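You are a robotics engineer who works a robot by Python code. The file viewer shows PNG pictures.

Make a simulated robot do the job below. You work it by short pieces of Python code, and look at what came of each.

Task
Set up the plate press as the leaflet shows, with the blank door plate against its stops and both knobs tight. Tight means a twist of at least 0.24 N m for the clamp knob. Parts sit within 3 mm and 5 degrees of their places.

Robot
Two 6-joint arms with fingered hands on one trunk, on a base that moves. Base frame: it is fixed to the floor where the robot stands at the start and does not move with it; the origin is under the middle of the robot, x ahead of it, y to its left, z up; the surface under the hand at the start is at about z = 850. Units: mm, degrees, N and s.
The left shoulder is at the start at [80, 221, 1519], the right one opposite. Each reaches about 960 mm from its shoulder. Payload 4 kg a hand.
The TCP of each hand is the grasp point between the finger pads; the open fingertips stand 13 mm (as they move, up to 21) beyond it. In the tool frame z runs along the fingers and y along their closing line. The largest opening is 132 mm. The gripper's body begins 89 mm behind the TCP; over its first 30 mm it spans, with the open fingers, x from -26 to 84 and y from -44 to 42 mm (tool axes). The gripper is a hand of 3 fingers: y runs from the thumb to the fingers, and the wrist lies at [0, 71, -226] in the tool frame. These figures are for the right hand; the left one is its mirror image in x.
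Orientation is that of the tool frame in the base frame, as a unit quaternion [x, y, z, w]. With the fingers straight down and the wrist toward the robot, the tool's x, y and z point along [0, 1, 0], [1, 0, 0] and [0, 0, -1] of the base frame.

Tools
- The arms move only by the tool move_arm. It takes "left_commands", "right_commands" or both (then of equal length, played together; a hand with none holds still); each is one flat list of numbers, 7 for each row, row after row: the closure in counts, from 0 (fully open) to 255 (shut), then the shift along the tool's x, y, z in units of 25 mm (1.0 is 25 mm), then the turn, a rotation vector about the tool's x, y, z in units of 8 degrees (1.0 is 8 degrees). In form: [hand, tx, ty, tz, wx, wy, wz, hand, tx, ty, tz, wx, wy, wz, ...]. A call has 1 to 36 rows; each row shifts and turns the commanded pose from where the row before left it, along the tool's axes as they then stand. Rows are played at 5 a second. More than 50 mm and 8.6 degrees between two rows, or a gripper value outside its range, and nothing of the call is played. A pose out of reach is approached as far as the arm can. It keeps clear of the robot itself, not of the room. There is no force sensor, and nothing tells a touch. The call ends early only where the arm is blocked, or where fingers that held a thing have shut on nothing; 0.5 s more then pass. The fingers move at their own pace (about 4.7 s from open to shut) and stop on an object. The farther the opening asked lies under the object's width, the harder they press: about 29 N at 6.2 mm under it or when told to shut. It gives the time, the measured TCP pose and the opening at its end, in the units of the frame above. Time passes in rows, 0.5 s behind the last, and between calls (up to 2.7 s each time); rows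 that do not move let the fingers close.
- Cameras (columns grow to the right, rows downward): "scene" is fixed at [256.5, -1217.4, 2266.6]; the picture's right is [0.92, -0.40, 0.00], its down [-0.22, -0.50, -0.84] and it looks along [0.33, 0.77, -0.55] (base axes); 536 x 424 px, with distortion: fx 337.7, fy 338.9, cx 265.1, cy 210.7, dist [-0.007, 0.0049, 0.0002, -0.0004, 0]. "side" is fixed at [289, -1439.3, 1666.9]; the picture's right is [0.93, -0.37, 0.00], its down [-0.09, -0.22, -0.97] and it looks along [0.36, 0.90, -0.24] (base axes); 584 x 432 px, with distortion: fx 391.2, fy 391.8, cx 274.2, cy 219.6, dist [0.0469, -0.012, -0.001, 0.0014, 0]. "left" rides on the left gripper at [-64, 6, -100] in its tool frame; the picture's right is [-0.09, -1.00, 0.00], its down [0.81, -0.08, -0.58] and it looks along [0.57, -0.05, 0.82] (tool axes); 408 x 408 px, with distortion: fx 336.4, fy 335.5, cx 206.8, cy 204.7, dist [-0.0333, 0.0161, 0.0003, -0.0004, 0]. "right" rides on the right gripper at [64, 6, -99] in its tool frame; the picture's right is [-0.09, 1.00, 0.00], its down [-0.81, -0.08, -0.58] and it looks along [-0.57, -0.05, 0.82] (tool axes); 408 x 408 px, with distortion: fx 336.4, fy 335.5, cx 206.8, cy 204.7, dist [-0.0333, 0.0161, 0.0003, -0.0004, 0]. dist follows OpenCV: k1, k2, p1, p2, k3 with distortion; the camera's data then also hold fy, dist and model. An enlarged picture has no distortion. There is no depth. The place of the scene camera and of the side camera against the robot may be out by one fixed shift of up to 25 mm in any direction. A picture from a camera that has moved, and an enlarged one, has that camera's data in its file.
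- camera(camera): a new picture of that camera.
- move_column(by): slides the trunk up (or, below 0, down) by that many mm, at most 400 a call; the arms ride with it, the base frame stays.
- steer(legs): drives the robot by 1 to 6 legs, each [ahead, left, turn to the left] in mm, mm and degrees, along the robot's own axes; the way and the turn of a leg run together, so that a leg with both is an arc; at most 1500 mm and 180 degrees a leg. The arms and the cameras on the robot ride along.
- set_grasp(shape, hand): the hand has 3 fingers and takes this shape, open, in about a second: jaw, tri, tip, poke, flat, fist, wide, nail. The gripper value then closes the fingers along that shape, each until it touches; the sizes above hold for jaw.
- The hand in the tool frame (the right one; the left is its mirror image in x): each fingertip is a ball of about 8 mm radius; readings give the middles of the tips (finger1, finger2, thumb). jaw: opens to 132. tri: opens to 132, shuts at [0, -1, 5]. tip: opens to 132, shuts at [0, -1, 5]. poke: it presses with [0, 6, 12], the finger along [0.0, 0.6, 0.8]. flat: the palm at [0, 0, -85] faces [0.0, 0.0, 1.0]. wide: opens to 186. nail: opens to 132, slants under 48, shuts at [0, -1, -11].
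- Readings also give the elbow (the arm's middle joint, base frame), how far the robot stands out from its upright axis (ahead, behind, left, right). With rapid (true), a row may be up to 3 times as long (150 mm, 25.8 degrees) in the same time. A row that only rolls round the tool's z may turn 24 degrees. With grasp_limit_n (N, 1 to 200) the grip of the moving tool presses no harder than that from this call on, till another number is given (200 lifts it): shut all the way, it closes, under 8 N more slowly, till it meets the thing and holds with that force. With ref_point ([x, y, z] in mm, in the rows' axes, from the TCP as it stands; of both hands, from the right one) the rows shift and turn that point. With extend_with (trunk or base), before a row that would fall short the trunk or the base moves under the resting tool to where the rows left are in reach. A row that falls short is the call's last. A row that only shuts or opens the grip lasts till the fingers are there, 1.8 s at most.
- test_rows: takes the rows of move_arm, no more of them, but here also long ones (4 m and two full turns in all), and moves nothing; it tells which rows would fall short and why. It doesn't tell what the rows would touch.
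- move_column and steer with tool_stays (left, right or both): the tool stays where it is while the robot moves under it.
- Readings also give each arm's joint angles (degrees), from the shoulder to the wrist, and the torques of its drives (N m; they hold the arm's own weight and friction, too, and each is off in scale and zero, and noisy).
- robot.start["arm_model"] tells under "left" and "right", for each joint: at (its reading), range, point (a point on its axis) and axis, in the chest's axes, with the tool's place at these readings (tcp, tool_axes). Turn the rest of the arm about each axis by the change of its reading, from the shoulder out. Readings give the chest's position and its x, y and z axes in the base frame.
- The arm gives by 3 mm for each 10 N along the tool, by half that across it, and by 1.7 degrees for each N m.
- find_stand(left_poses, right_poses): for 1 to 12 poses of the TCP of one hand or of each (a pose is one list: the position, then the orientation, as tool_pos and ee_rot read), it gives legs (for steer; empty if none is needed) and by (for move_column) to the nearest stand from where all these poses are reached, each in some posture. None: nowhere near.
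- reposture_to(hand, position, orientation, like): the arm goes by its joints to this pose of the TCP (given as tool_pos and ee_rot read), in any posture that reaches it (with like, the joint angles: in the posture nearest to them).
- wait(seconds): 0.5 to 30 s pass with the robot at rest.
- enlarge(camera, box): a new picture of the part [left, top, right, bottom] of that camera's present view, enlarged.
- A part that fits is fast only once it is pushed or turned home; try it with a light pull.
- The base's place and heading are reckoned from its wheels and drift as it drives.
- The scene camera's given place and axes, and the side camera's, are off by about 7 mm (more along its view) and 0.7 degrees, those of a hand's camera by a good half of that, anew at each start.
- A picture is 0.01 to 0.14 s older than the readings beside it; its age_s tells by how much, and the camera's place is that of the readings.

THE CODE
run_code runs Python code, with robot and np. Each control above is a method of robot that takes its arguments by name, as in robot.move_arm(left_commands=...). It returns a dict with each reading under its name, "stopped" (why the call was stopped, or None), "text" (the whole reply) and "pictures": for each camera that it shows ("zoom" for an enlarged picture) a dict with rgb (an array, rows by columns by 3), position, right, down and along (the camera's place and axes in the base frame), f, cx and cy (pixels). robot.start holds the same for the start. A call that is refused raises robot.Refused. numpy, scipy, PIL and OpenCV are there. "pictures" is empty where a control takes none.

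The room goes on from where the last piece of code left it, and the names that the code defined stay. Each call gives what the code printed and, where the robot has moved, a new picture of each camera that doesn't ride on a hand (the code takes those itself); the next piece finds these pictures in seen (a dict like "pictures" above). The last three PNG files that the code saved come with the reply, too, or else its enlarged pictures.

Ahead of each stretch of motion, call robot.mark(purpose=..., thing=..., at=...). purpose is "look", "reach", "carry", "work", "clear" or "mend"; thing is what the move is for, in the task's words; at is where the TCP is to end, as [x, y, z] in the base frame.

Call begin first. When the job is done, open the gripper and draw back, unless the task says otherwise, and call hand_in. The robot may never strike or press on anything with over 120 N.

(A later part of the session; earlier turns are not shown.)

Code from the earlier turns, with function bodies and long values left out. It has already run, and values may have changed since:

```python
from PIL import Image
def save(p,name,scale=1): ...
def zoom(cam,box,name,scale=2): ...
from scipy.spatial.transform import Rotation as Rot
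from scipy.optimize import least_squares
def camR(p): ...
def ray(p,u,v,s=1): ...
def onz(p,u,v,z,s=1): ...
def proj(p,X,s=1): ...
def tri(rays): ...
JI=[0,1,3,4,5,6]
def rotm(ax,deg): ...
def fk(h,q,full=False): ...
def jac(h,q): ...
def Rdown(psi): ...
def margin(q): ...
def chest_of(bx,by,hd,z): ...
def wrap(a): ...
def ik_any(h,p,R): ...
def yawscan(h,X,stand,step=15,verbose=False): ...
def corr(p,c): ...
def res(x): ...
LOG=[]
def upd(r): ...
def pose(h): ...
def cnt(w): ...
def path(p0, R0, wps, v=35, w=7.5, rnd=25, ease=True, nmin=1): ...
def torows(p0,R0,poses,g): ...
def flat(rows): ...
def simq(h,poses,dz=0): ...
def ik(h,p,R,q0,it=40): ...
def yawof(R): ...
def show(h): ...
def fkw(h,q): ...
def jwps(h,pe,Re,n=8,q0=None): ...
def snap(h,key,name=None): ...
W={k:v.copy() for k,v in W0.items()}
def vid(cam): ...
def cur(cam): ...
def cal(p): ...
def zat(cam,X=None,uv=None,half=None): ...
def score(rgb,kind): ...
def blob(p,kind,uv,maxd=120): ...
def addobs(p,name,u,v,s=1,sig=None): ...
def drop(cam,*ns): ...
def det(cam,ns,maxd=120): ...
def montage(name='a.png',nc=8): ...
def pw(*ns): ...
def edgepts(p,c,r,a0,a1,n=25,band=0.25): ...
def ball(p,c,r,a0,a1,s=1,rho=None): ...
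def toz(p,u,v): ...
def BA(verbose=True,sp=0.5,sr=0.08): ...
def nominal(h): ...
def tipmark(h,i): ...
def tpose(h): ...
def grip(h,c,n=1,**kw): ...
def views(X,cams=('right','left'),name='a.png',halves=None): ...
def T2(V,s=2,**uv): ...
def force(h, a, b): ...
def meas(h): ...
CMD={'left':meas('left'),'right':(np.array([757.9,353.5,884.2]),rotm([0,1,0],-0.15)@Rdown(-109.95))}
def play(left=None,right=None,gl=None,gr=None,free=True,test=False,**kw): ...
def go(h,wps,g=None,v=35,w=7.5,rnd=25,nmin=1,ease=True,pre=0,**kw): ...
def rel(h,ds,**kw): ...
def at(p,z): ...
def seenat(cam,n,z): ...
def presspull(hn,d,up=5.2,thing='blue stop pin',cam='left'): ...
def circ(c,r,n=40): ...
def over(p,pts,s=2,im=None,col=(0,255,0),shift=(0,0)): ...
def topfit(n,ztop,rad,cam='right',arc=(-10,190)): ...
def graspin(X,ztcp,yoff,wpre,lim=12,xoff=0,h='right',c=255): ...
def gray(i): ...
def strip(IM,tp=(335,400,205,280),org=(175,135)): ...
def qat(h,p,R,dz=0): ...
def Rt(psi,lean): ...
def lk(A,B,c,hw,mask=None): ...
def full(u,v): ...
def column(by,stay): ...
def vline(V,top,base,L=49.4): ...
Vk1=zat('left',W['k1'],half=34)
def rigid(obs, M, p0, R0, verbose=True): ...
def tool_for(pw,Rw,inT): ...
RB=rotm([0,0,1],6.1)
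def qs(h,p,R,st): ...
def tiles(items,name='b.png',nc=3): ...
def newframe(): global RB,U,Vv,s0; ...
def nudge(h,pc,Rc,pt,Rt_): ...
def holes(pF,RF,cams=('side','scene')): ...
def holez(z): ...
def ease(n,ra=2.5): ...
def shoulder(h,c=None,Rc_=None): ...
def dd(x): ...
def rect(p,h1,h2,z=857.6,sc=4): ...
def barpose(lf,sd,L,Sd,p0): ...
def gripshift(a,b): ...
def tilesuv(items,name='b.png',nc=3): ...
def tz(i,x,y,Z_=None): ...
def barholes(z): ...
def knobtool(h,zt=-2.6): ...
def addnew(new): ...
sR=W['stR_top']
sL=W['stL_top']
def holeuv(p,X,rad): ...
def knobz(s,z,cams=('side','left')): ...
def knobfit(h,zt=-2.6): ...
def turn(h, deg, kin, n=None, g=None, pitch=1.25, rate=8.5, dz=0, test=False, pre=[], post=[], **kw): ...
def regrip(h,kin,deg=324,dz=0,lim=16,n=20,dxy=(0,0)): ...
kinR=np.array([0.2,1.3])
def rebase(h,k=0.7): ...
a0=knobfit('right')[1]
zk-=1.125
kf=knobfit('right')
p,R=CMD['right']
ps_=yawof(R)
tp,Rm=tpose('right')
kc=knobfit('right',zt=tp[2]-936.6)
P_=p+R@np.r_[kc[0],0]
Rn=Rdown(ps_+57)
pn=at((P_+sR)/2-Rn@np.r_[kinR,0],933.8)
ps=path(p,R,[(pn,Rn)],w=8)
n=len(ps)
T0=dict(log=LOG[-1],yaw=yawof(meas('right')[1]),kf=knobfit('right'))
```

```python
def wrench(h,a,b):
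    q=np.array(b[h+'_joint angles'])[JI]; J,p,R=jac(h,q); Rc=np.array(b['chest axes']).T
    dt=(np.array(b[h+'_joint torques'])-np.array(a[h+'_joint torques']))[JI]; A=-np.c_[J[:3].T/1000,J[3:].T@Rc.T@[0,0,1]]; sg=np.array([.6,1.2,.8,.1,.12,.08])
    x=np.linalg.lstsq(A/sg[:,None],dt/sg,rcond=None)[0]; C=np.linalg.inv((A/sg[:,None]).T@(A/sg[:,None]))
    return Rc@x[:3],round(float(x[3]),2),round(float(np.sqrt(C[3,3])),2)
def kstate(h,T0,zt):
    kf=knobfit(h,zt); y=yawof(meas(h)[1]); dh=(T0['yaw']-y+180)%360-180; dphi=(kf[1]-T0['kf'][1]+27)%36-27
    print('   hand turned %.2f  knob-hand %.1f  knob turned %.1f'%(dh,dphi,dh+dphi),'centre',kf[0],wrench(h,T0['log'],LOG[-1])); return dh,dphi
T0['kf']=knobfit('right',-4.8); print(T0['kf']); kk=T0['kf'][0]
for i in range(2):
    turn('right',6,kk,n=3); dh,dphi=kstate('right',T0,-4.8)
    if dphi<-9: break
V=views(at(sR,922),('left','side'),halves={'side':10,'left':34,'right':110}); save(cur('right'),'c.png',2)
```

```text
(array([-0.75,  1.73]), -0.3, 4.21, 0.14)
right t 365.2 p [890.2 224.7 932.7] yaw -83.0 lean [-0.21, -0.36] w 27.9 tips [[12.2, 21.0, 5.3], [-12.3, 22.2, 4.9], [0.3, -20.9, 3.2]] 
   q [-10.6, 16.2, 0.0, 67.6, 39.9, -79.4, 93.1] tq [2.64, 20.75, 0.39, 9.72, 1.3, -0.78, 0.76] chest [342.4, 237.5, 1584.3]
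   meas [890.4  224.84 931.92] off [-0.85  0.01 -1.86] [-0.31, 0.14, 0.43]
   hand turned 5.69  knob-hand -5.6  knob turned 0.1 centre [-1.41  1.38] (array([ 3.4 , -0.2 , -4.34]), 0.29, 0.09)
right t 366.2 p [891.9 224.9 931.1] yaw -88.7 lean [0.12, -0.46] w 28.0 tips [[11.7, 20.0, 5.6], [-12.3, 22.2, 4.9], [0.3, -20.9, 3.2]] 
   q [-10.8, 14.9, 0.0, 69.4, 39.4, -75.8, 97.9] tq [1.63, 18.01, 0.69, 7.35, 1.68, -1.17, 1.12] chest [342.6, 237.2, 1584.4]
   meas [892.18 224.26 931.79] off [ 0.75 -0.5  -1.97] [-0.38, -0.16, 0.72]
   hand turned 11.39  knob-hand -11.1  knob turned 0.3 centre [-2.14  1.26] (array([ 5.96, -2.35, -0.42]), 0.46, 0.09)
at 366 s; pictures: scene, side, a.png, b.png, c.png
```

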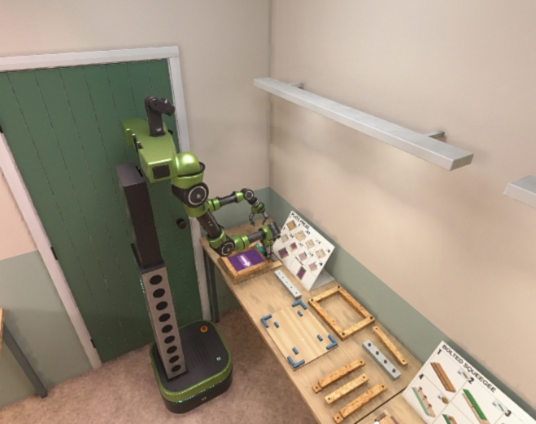

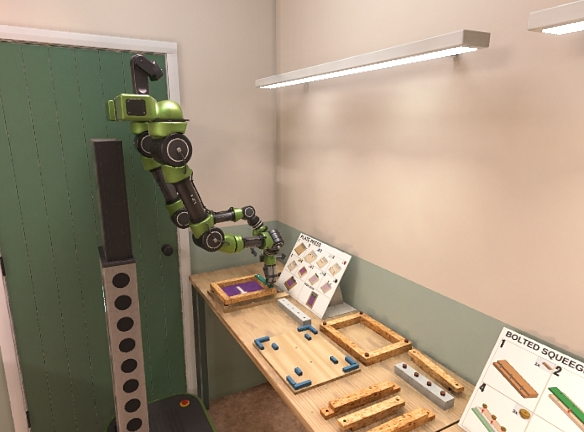

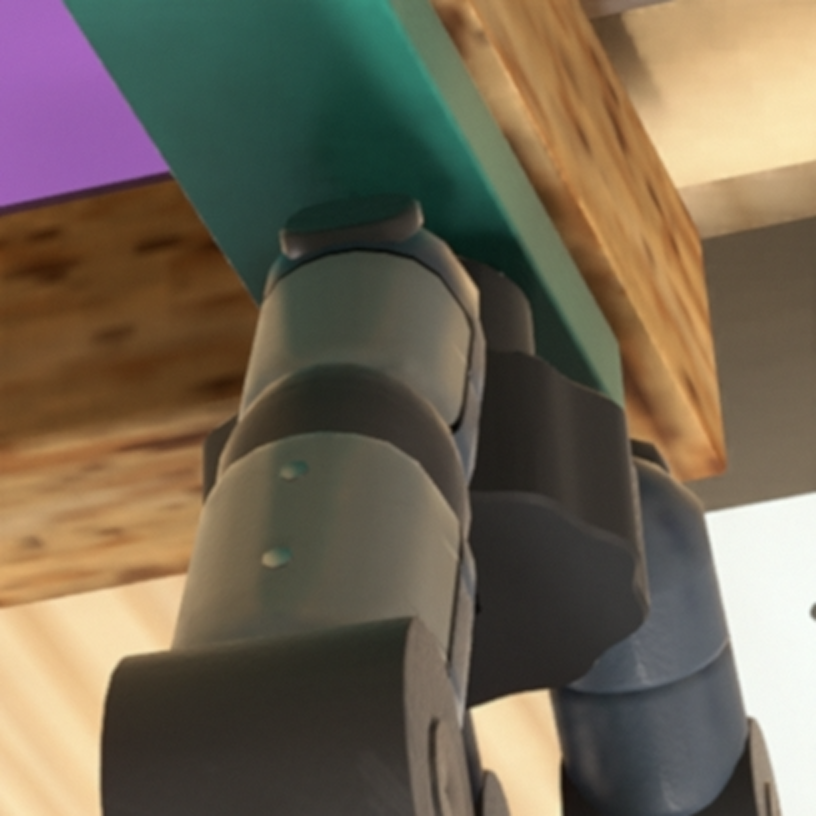

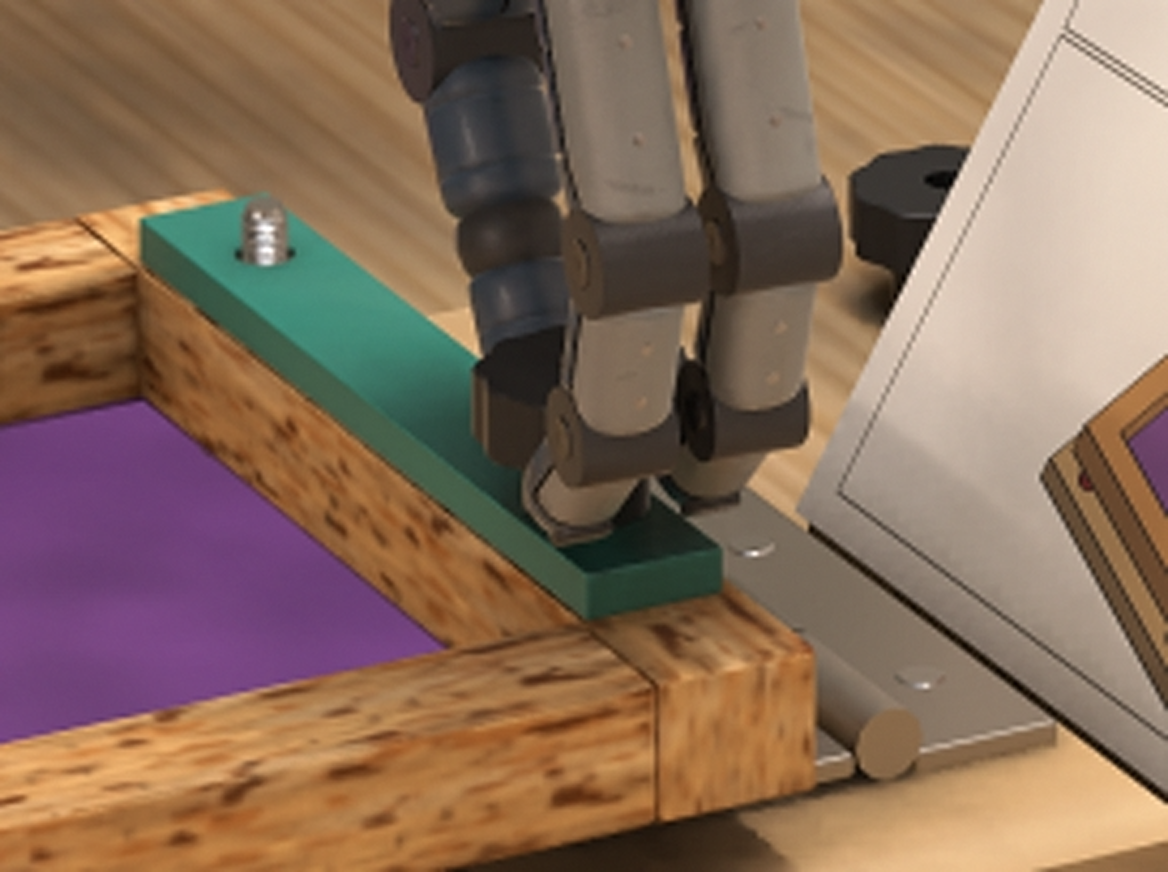

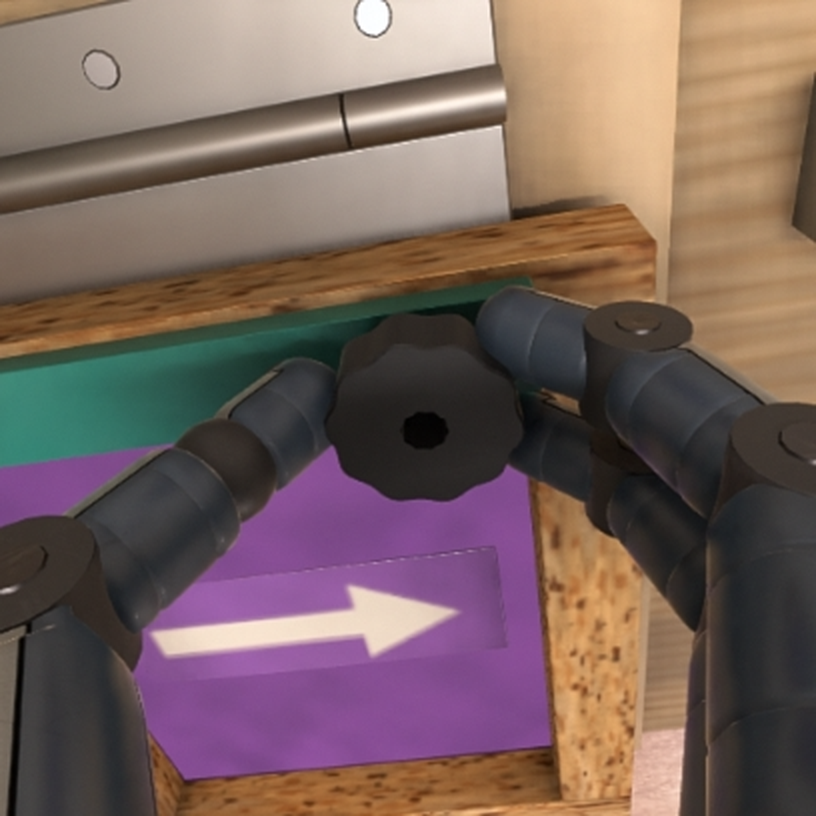

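```python
robot.mark(purpose='clear',thing='clamp knob',at=[940,105,1010])
La=LOG[-1]; ya=yawof(meas('right')[1])
play(right=[CMD['right']],gr=cnt(52),free=False)
print('spring back',ya-yawof(meas('right')[1]),wrench('right',LOG[-1],La)); kstate('right',T0,-4.8)
zk1=zat('scene',W['k1'],half=10); save(zk1,'a.png',2)
for uv in [(425,272),(572,302),(643,377),(637,456),(545,524),(410,550),(275,527)]:
    d=onz(cal(Vk1),*uv,874,2)-onz(cal(Vk1),415,421,874,2); print('r %.1f az %.1f'%(np.hypot(*d[:2]),np.degrees(np.arctan2(d[1],d[0]))%36),end='; ')
print(W['k1'])
```

```text
right t 367.5 p [890.2 223.8 932.1] yaw -89.3 lean [-0.11, -0.23] w 51.7 tips [[12.0, 35.5, 5.2], [-11.9, 33.9, 4.6], [-0.4, -35.2, 3.9]] 
   q [-10.7, 14.7, 0.0, 69.7, 39.5, -75.7, 98.4] tq [2.6, 20.33, 1.24, 9.0, 0.63, 0.05, 0.25] chest [341.9, 237.0, 1584.2]
   meas [890.15 224.04 932.63] off [-1.28 -0.72 -1.12] [-0.18, 0.03, 0.22]
spring back 0.5010386532477185 (array([ 7.01, -1.72, -2.93]), 0.33, 0.09)
   hand turned 11.89  knob-hand -11.7  knob turned 0.2 centre [0.25 1.47] (array([-1.04, -0.63,  2.51]), 0.13, 0.09)
r 18.6 az 3.1; r 18.7 az 3.5; r 17.8 az 4.4; r 17.6 az 6.5; r 17.2 az 4.8; r 17.2 az 4.0; r 17.3 az 3.5; [1036.7   423.03  873.94]
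at 368 s; pictures: scene, side, a.png
```

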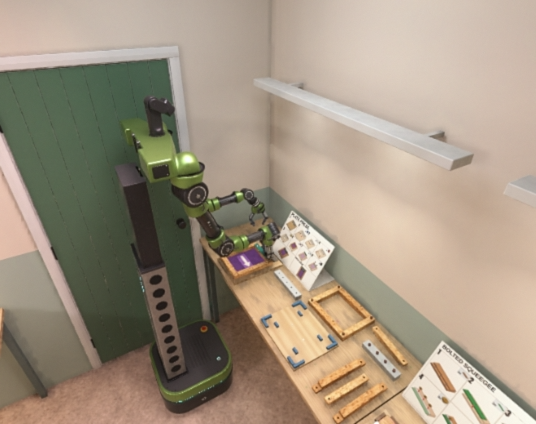

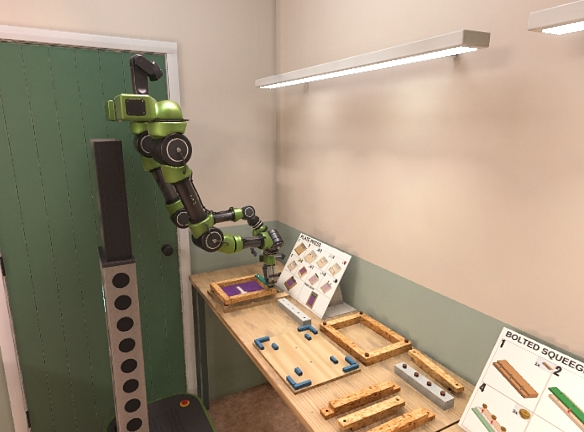

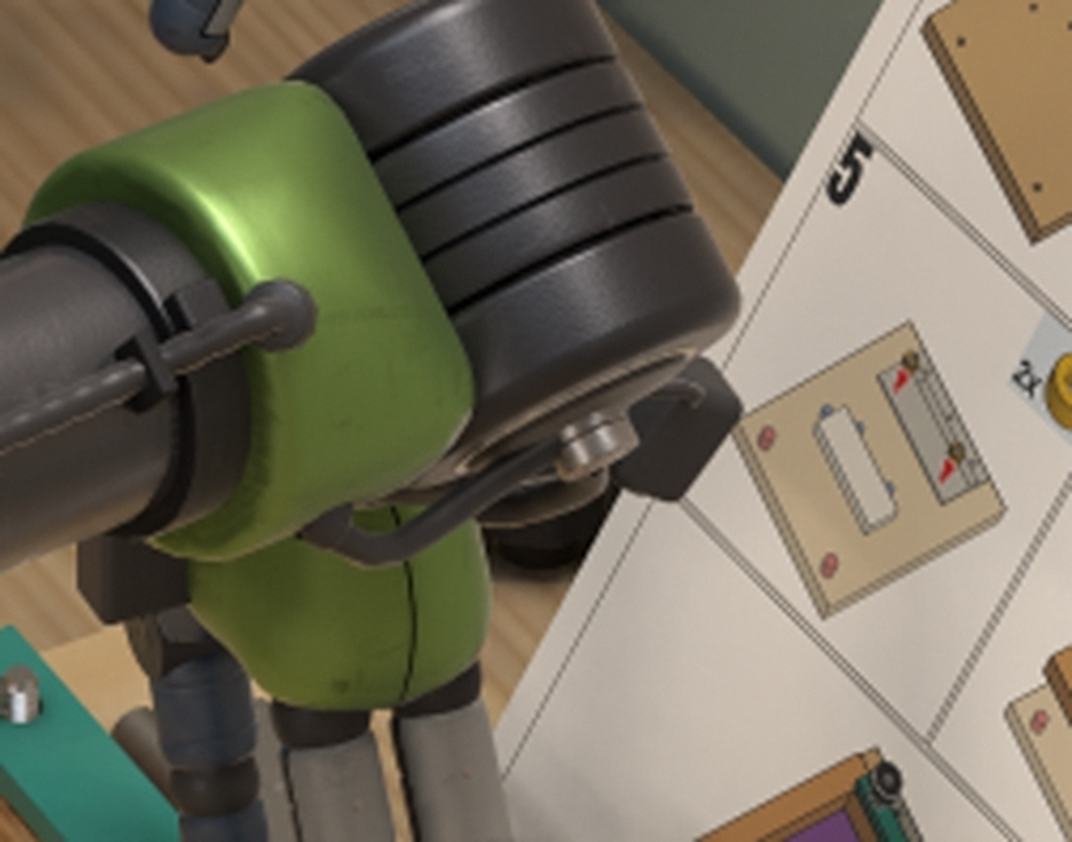

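```python
k1=W['k1']
for psi in(162,158,130): print(psi,qat('left',at(k1,983),Rdown(psi)),qat('left',at(k1,871),Rdown(psi),dz=-80))
CMD['right']=meas('right'); CMD['left']=meas('left')
p,R=CMD['right']; pr=path(p,R,[(at(p,968),Rdown(-92)),(np.array([938,105,1012.]),Rdown(-156))],v=[10,20],w=6,rnd=12)
print(len(pr),simq('right',pr)[-1])
```

```text
162 [ -7.41  34.19  47.39  14.97 -43.76 156.58] [ -7.41  37.34  36.18  17.68 -36.03 153.05]
158 [ -6.94  34.59  46.69  18.74 -44.76 150.4 ] [ -6.94  37.89  35.19  22.04 -37.06 146.03]
130 [ -4.23  40.57  35.99  37.56 -55.38 112.68] None
17 [ -1.27   8.88  90.34  12.54 -61.14 160.54   0.04  11.46]
at 368 s; pictures: none, as the robot has not moved
```

```python
RK=Rdown(164); gk=at(k1-1.3*RK[:,1],871)
robot.mark(purpose='reach',thing='clamp knob',at=gk.tolist())
pl=path(*CMD['left'],[(at(gk,978),RK)],v=12,nmin=len(pr))
play(left=pl,right=pr,gl=cnt(46))
column(-75,None)
V=views(at(k1,885),('scene','side'),halves={'side':16,'scene':16}); save(cur('left'),'c.png',2)
```

```text
left t 371.5 p [1036.7  422.1  978. ] yaw 163.9 lean [-0.05, -0.32] w 46.3 tips [[-11.8, 29.6, 4.9], [12.4, 30.6, 5.0], [0.1, -31.6, 3.7]] 
   q [-7.5, 33.2, 0.0, 48.8, 13.6, -43.5, 159.3] tq [-0.46, 13.9, -0.21, 7.55, 0.12, 0.88, 0.06] chest [342.2, 236.5, 1584.2]
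   meas [1036.73  421.43  978.1 ] off [-1.22 -1.24  0.1 ] [-0.32, 0.03, -0.12]
right t 371.5 p [ 937.7  105.9 1011. ] yaw -156.0 lean [-0.06, -0.1] w 51.4 tips [[11.9, 34.5, 5.0], [-11.9, 33.9, 4.6], [-0.4, -35.2, 3.9]] 
   q [-1.6, 8.1, 0.0, 91.5, 12.2, -61.3, 160.9] tq [2.88, 19.26, 0.76, 8.16, 0.45, 0.42, 0.21] chest [342.2, 236.5, 1584.2]
   meas [ 937.6   104.78 1011.13] off [-0.4  -0.22 -0.87] [-0.15, 0.04, 0.01]
left t 373.1 p [1036.6  422.8  905.2] yaw 163.9 lean [-0.05, -0.32] w 46.3 tips [[-11.8, 29.6, 4.9], [12.4, 30.6, 5.0], [0.1, -31.6, 3.7]] 
   q [-7.5, 33.1, 0.0, 49.0, 13.6, -43.5, 159.4] tq [-0.81, 14.81, -0.68, 7.29, 0.21, 0.9, 0.02] chest [342.0, 235.4, 1508.7]
right t 373.1 p [938.8 104.2 937.6] yaw -156.0 lean [-0.06, -0.1] w 51.4 tips [[11.9, 34.5, 5.0], [-11.9, 33.9, 4.6], [-0.4, -35.2, 3.9]] 
   q [-1.5, 8.3, 0.0, 91.5, 12.3, -61.4, 160.8] tq [3.17, 17.53, 1.42, 8.62, 0.4, 0.69, 0.26] chest [342.0, 235.4, 1508.7]
[-762.0, 78.0]
at 373 s; pictures: scene, side, a.png, b.png, c.png
```

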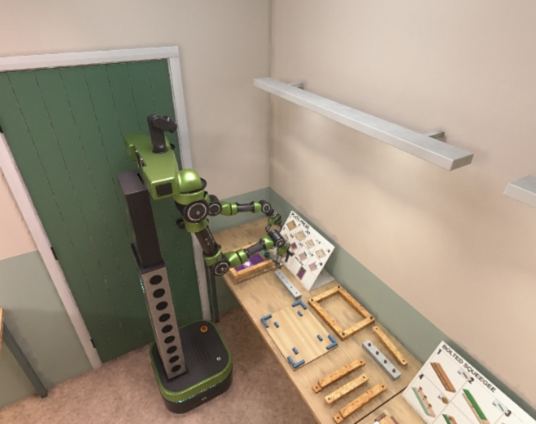

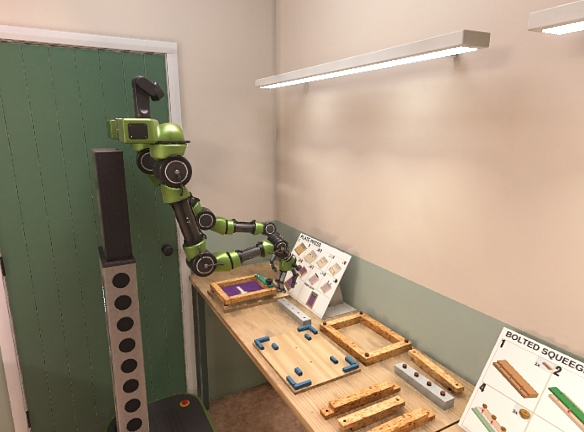

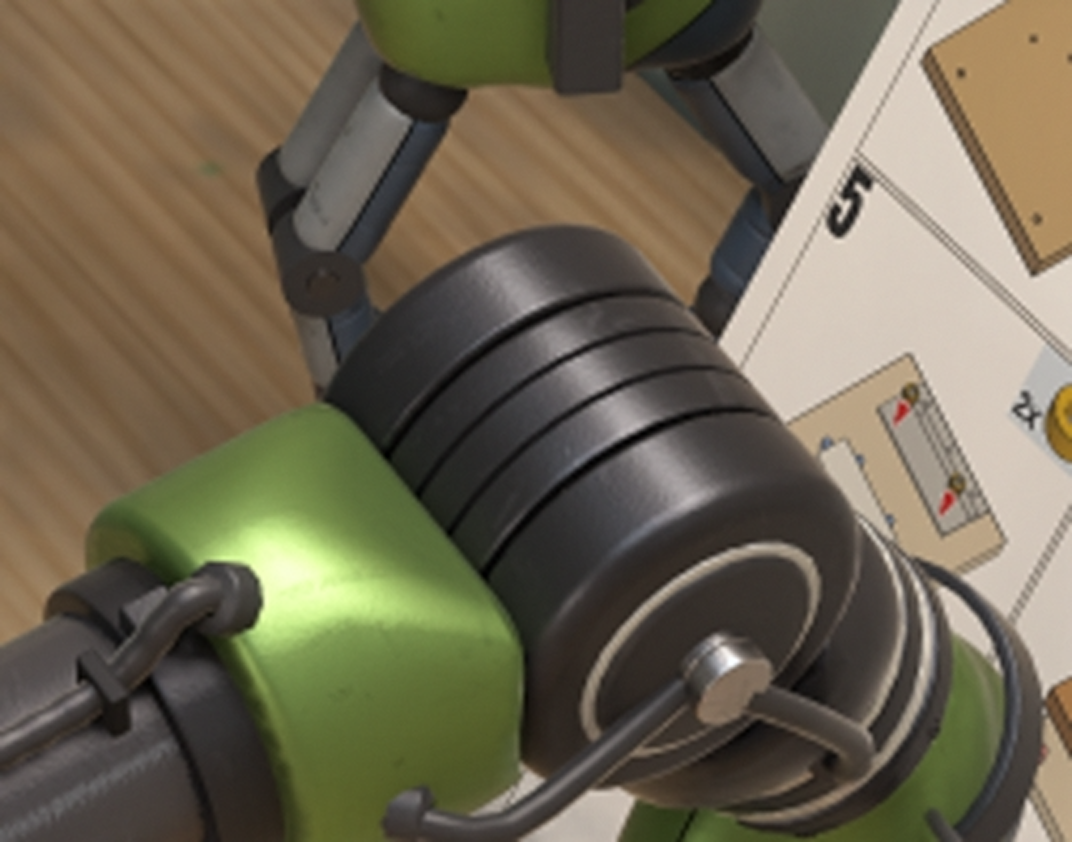

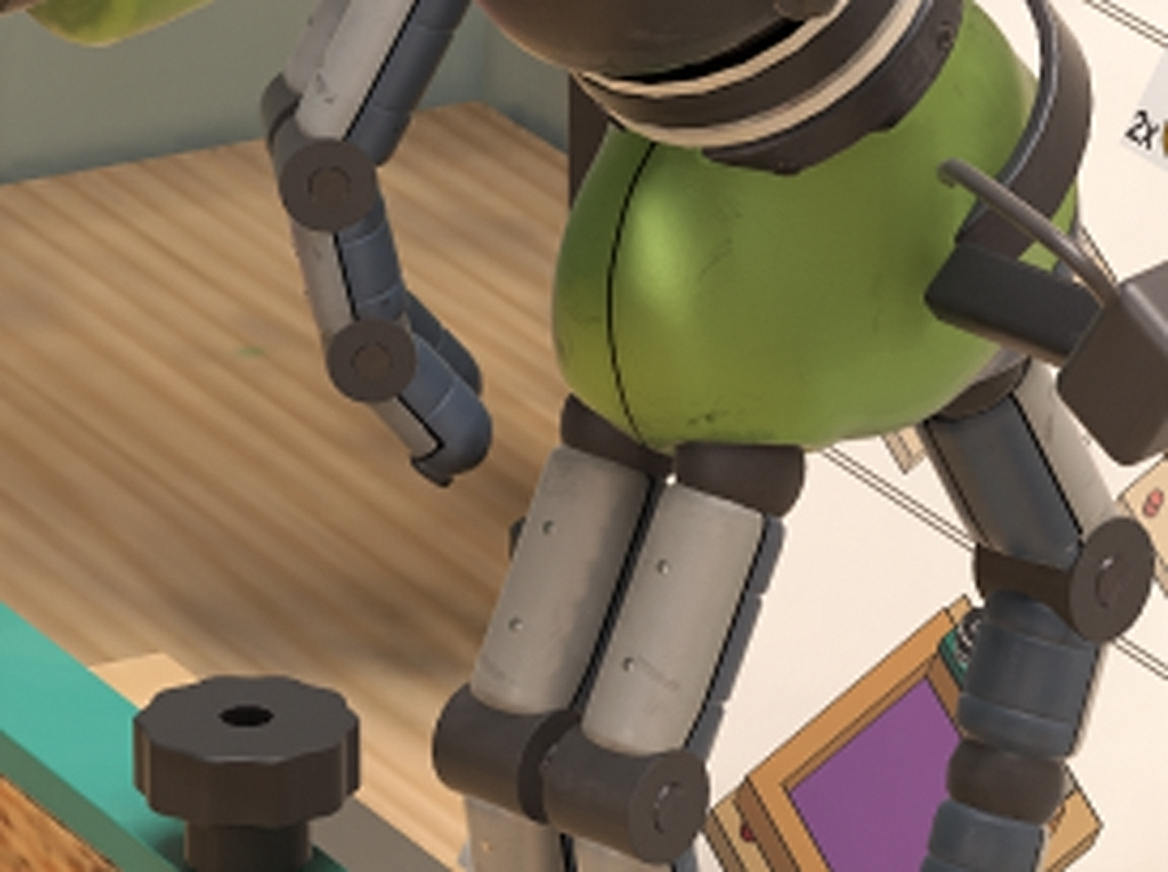

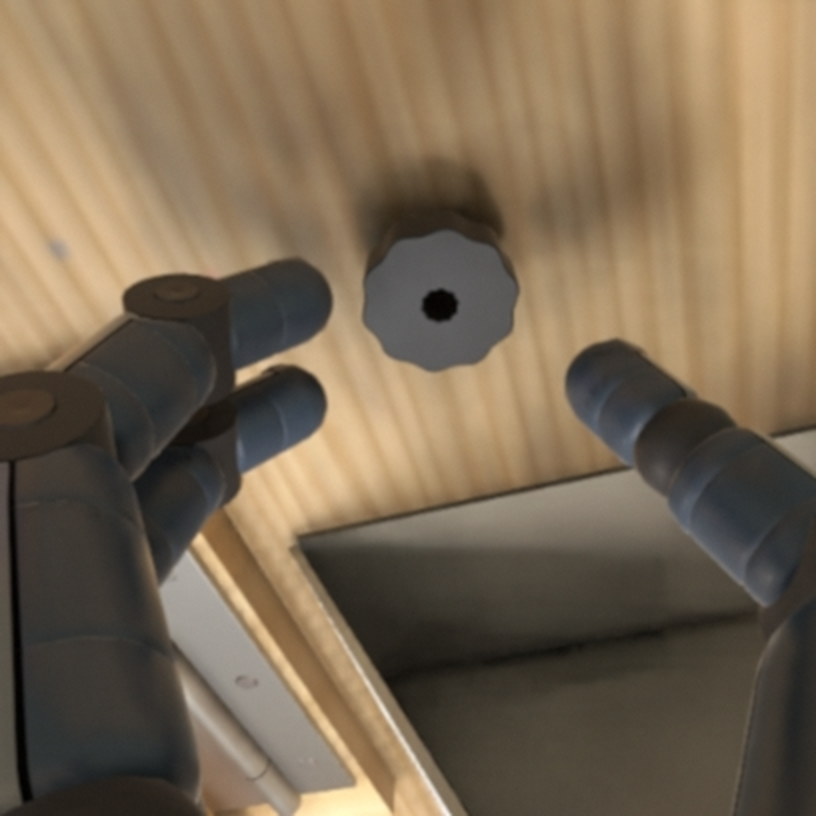

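```python
lf=cur('left'); Xk=onz(cal(lf),440,305,874,2); print(Xk,k1)
graspin(Xk,870.3,1.3,46,lim=16,h='left')
tp,R=tpose('left'); ztL=float(meas('left')[0][2]-874); print(ztL,knobfit('left',ztL))
save(cur('left'),'c.png',2)
```

```text
[1035.6   423.24  874.  ] [1036.7   423.03  873.94]
d [  0.67   0.9  -33.74]
left t 376.7 p [1038.1  424.6  869.1] yaw 163.9 lean [-0.05, -0.32] w 29.8 tips [[-12.2, 22.8, 5.2], [12.1, 20.7, 5.1], [-0.3, -23.0, 3.0]] 
   q [-7.4, 36.7, 0.0, 36.6, 16.5, -35.0, 155.6] tq [-1.01, 14.37, -0.45, 7.72, 0.15, 0.7, 0.03] chest [342.2, 235.4, 1508.6]
   meas [1037.6   424.17  868.54] off [ 0.6   1.01 -2.01] [0.01, -0.06, -0.03]
-5.459463393780197 (array([0.46, 1.41]), -2.5, 4.17, 0.14)
at 377 s; pictures: scene, side, c.png
```

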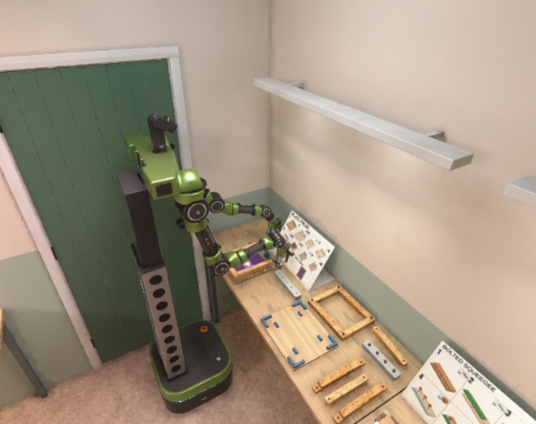

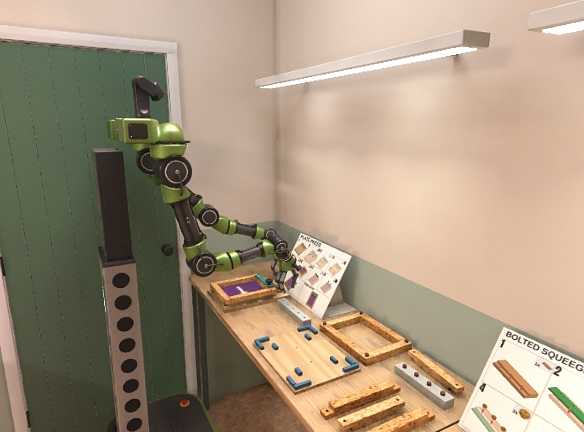

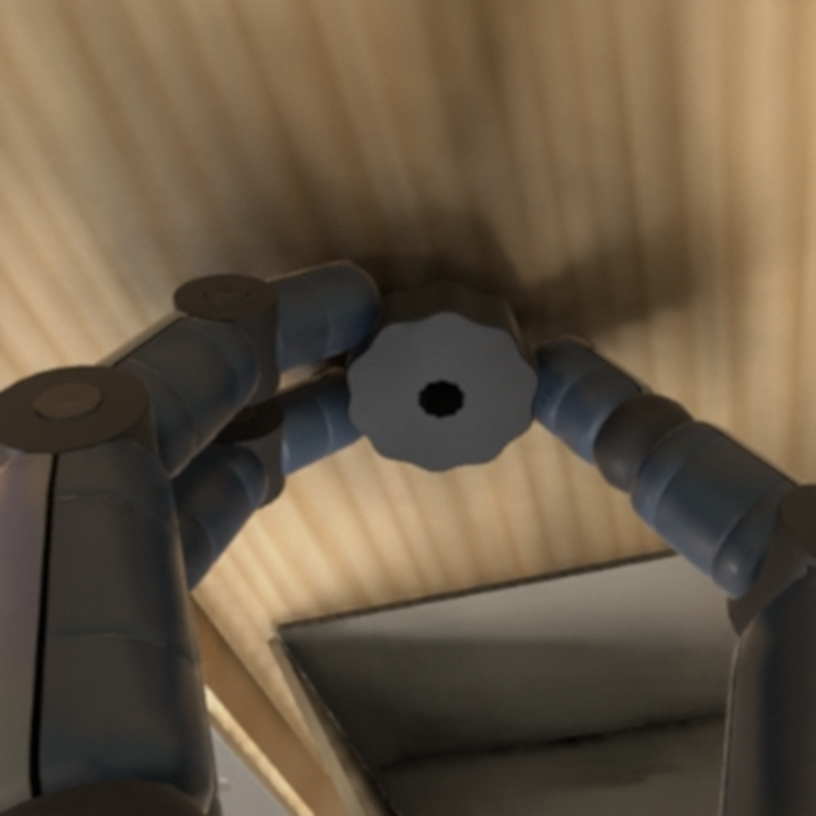

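```python
robot.mark(purpose='carry',thing='clamp knob',at=at(sL,937).tolist())
column(76,None)
kf=knobfit('left',ztL); print(kf); kinL=kf[0]
for psi in(158,155,152): print(psi,qat('left',at(sL,947),Rdown(psi)),qat('left',at(sL,935),Rdown(psi-324)))
RS=Rdown(156); tg=sL-RS@np.r_[kinL,0]; p,R=CMD['left']
go('left',[(np.array([935,410,962.]),Rdown(158)),(at(tg,960),RS),(at(tg,922+24+ztL+6.5),RS)],v=[18,16,7],rnd=25)
V=views(at(sL,930),('right','side','left'),halves={'side':10,'right':34,'left':110})
```

```text
left t 378.1 p [1037.1  422.3  945.2] yaw 163.9 lean [-0.14, -0.39] w 29.9 tips [[-12.2, 22.8, 5.2], [12.1, 20.7, 5.1], [-0.3, -23.0, 3.0]] 
   q [-7.5, 36.7, 0.0, 36.4, 16.4, -35.0, 155.7] tq [-1.68, 14.76, -0.22, 7.55, 0.18, 0.77, 0.01] chest [342.0, 234.9, 1586.9]
right t 378.1 p [ 937.   104.8 1012.2] yaw -156.0 lean [-0.06, -0.1] w 51.4 tips [[11.9, 34.5, 5.0], [-11.9, 33.9, 4.6], [-0.4, -35.2, 3.9]] 
   q [-1.5, 8.2, 0.0, 91.3, 12.2, -61.3, 160.9] tq [2.87, 18.03, 0.84, 10.17, 0.45, 0.79, 0.1] chest [342.0, 234.9, 1586.9]
[-838.0, 2.0]
(array([0.47, 1.41]), -2.6, 4.16, 0.14)
158 [-17.99   7.8   80.41   8.16 -48.94 167.31] [ -23.67    9.53   76.19  -25.25  -53.16 -138.5 ]
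155 [-17.51   7.92  80.26  11.02 -49.49 162.76] [ -23.25    9.22   76.59  -23.08  -51.85 -142.46]
152 [-17.03   8.07  80.07  13.78 -50.19 158.31] [ -22.81    8.94   76.95  -20.75  -50.64 -146.58]
left t 381.5 p [881.1 342.7 949. ] yaw 155.9 lean [-0.09, 0.35] w 29.9 tips [[-12.2, 22.8, 5.2], [12.1, 20.7, 5.1], [-0.3, -23.0, 3.0]] 
   q [-17.9, 7.5, 0.0, 81.7, 9.5, -50.2, 164.7] tq [-1.77, 9.55, -0.36, 7.58, 0.07, 0.91, 0.1] chest [340.4, 236.1, 1586.0]
   meas [880.71 343.1  948.37] off [-0.32  0.66  1.33] [0.36, 0.08, -0.05]
at 382 s; pictures: scene, side, a.png, b.png, c.png
```

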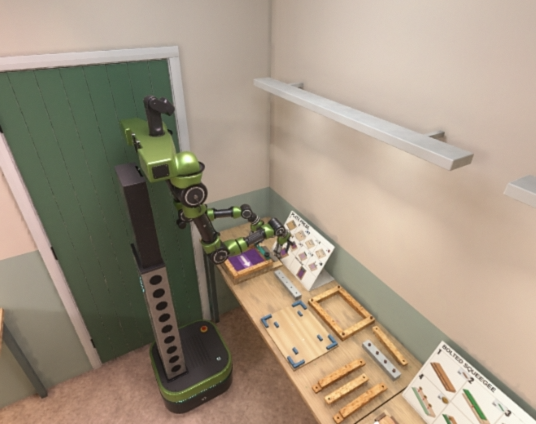

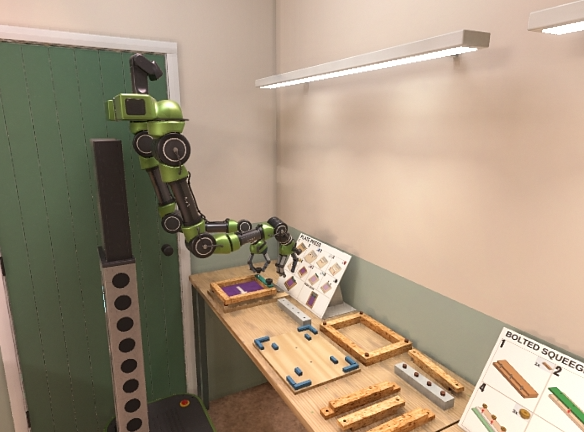

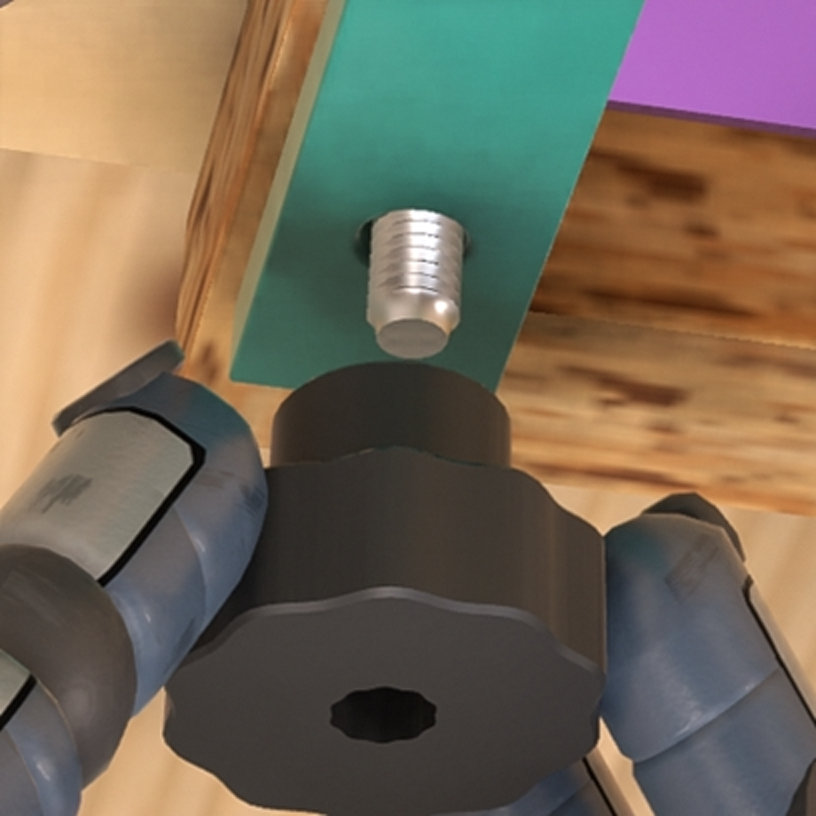

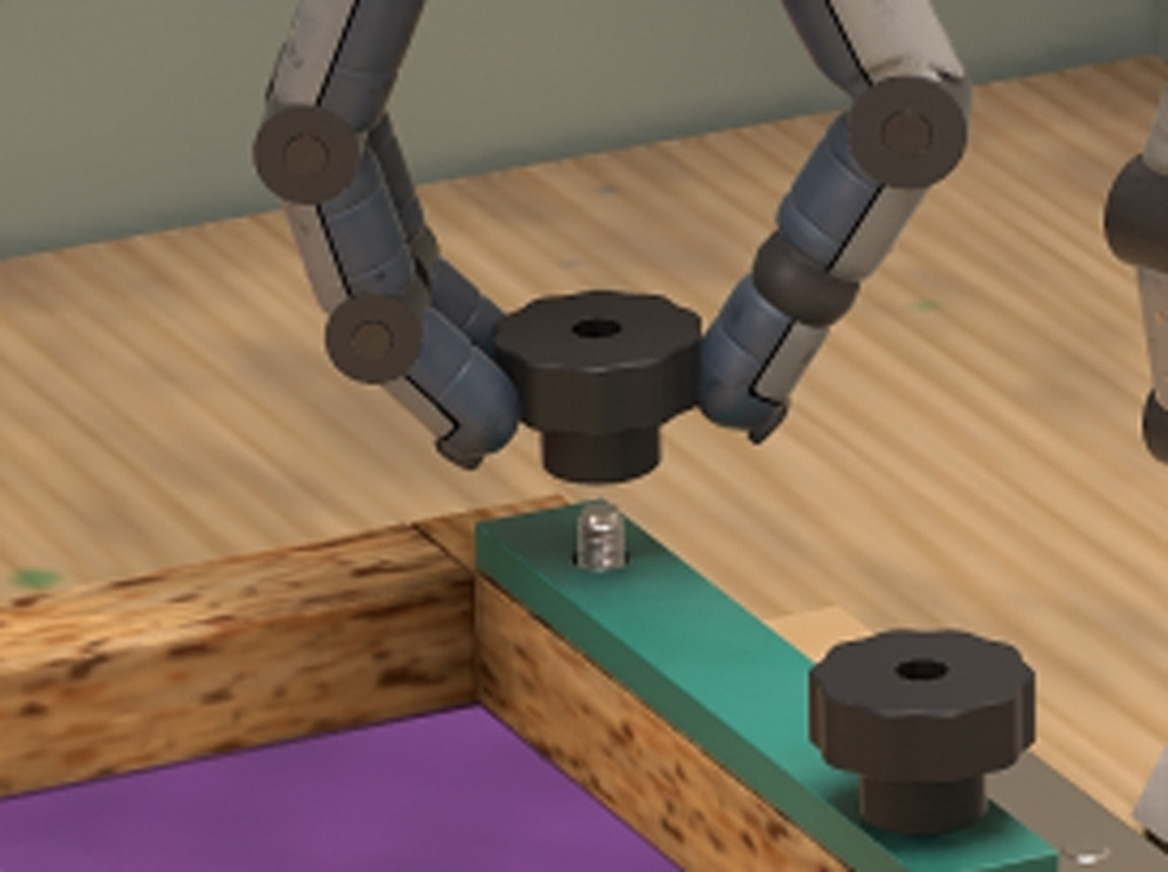

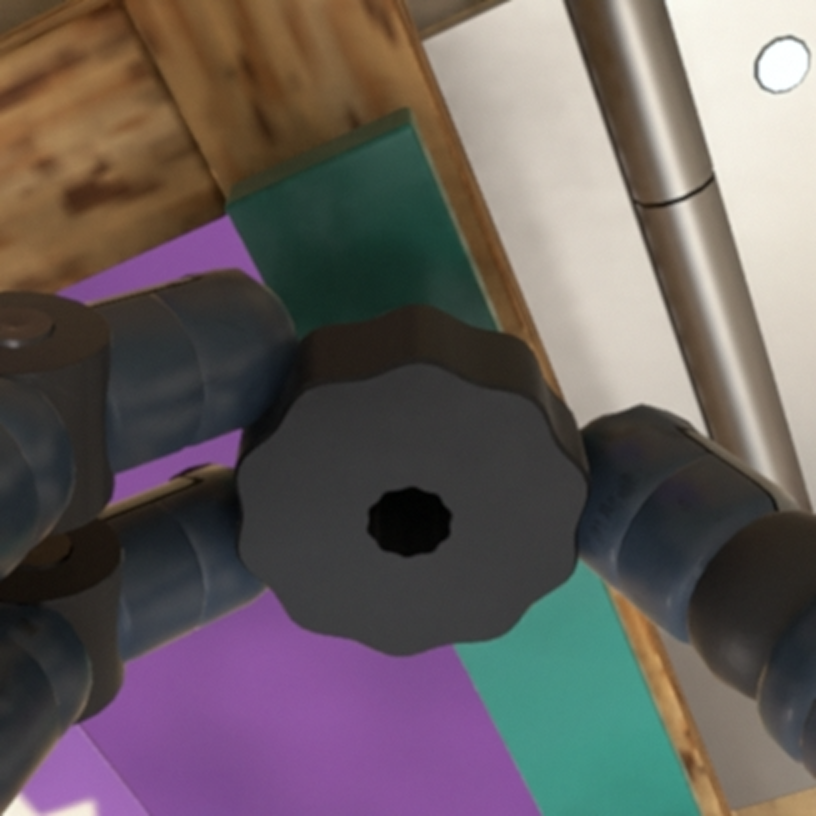

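```python
L_,S_,R_=V['left'],V['side'],V['right']
addnew({'K2':[(R_,384,715,2),(S_,596,328,2),(L_,410,522,2)],'bc1':[(R_,231,380,2),(L_,412,122,2)],'bc4':[(S_,476,521,2),(L_,229,210,2)],'stL_top':[(R_,412,339,2)],'rv3':[(L_,784,64,2)]})
BA(verbose=False); newframe(); sL=W['stL_top']; print('top',RB.T@(W['K2']-sL))
def bossfit(pts,c0):
    def f(c):
        out=[]
        for p,u,v in pts: out.append(np.linalg.norm((onz(cal(p),u,v,c[2],2)-c)[:2])-10)
        return out+[(np.linalg.norm(c-W['K2'])-24)*3]
    return least_squares(f,c0)
s=bossfit([(R_,272,420),(R_,511,424),(R_,392,362),(R_,320,374),(R_,470,377),(S_,543,462),(S_,661,461),(S_,602,484)],W['K2']-[0,0,24]); Kb=s.x; print('bottom',RB.T@(Kb-sL),s.fun)
im=over(R_,circ(Kb,10)); im=over(R_,circ(sL,3),im=im); im2=over(S_,circ(Kb,10)); im2=over(S_,circ(sL,3),im=im2)
Image.fromarray(np.hstack([im,im2[:816,300:900]])).save('a.png'); print(knobz(sR,936.6,('side','right')))
```

```text
studs [879.4  342.7  922.06] [891.79 222.88 921.98] yaw 5.90330472921416 120.45417940739063
yaws 5.790094643219085 5.785096755299994
top [ 0.46  1.22 31.38]
bottom [1.25 1.6  7.48] [-0.07  0.17 -0.03 -0.12  0.35 -0.28  0.06 -0.44 -0.26]
{'side': (937.13, 0.2, 202), 'right': (937.29, 0.26, 2255)}
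at 382 s; pictures: a.png
```

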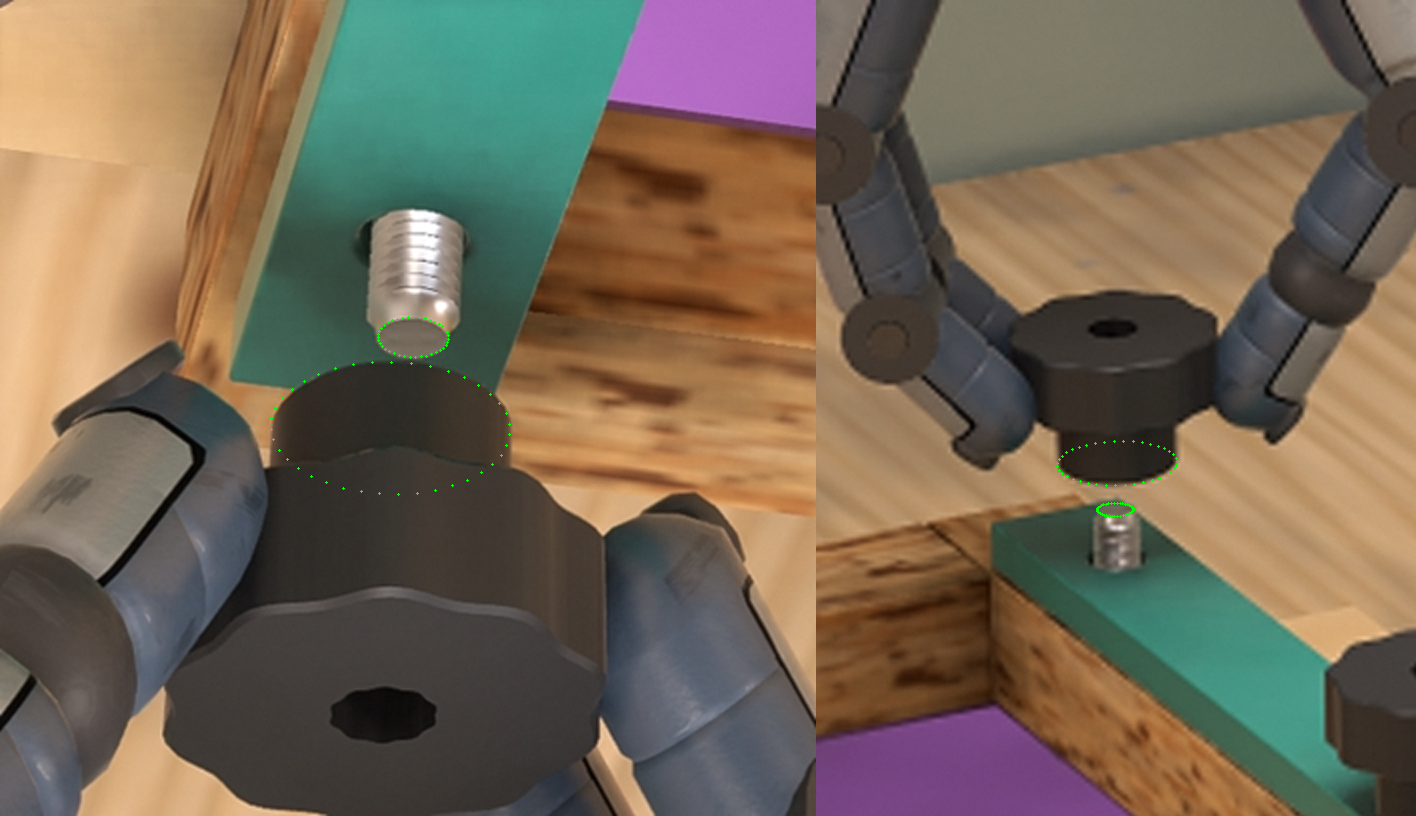

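```python
sR=W['stR_top']; Vr=views(at(sR,914),('right','side','scene'),halves={'side':10,'right':40,'scene':10}); print({k:W[k] for k in('bc1','bc2','bc3','bc4')},knobz(sR,937,('side','right')))
```

```text
{'bc1': array([889.01, 369.5 , 912.64]), 'bc2': array([905.81, 200.94, 912.7 ]), 'bc3': array([882.2 , 198.7 , 912.51]), 'bc4': array([865.65, 366.7 , 913.18])} {'side': (937.12, 0.05, 200), 'right': (937.14, 0.16, 2243)}
at 382 s; pictures: a.png, b.png, c.png
```

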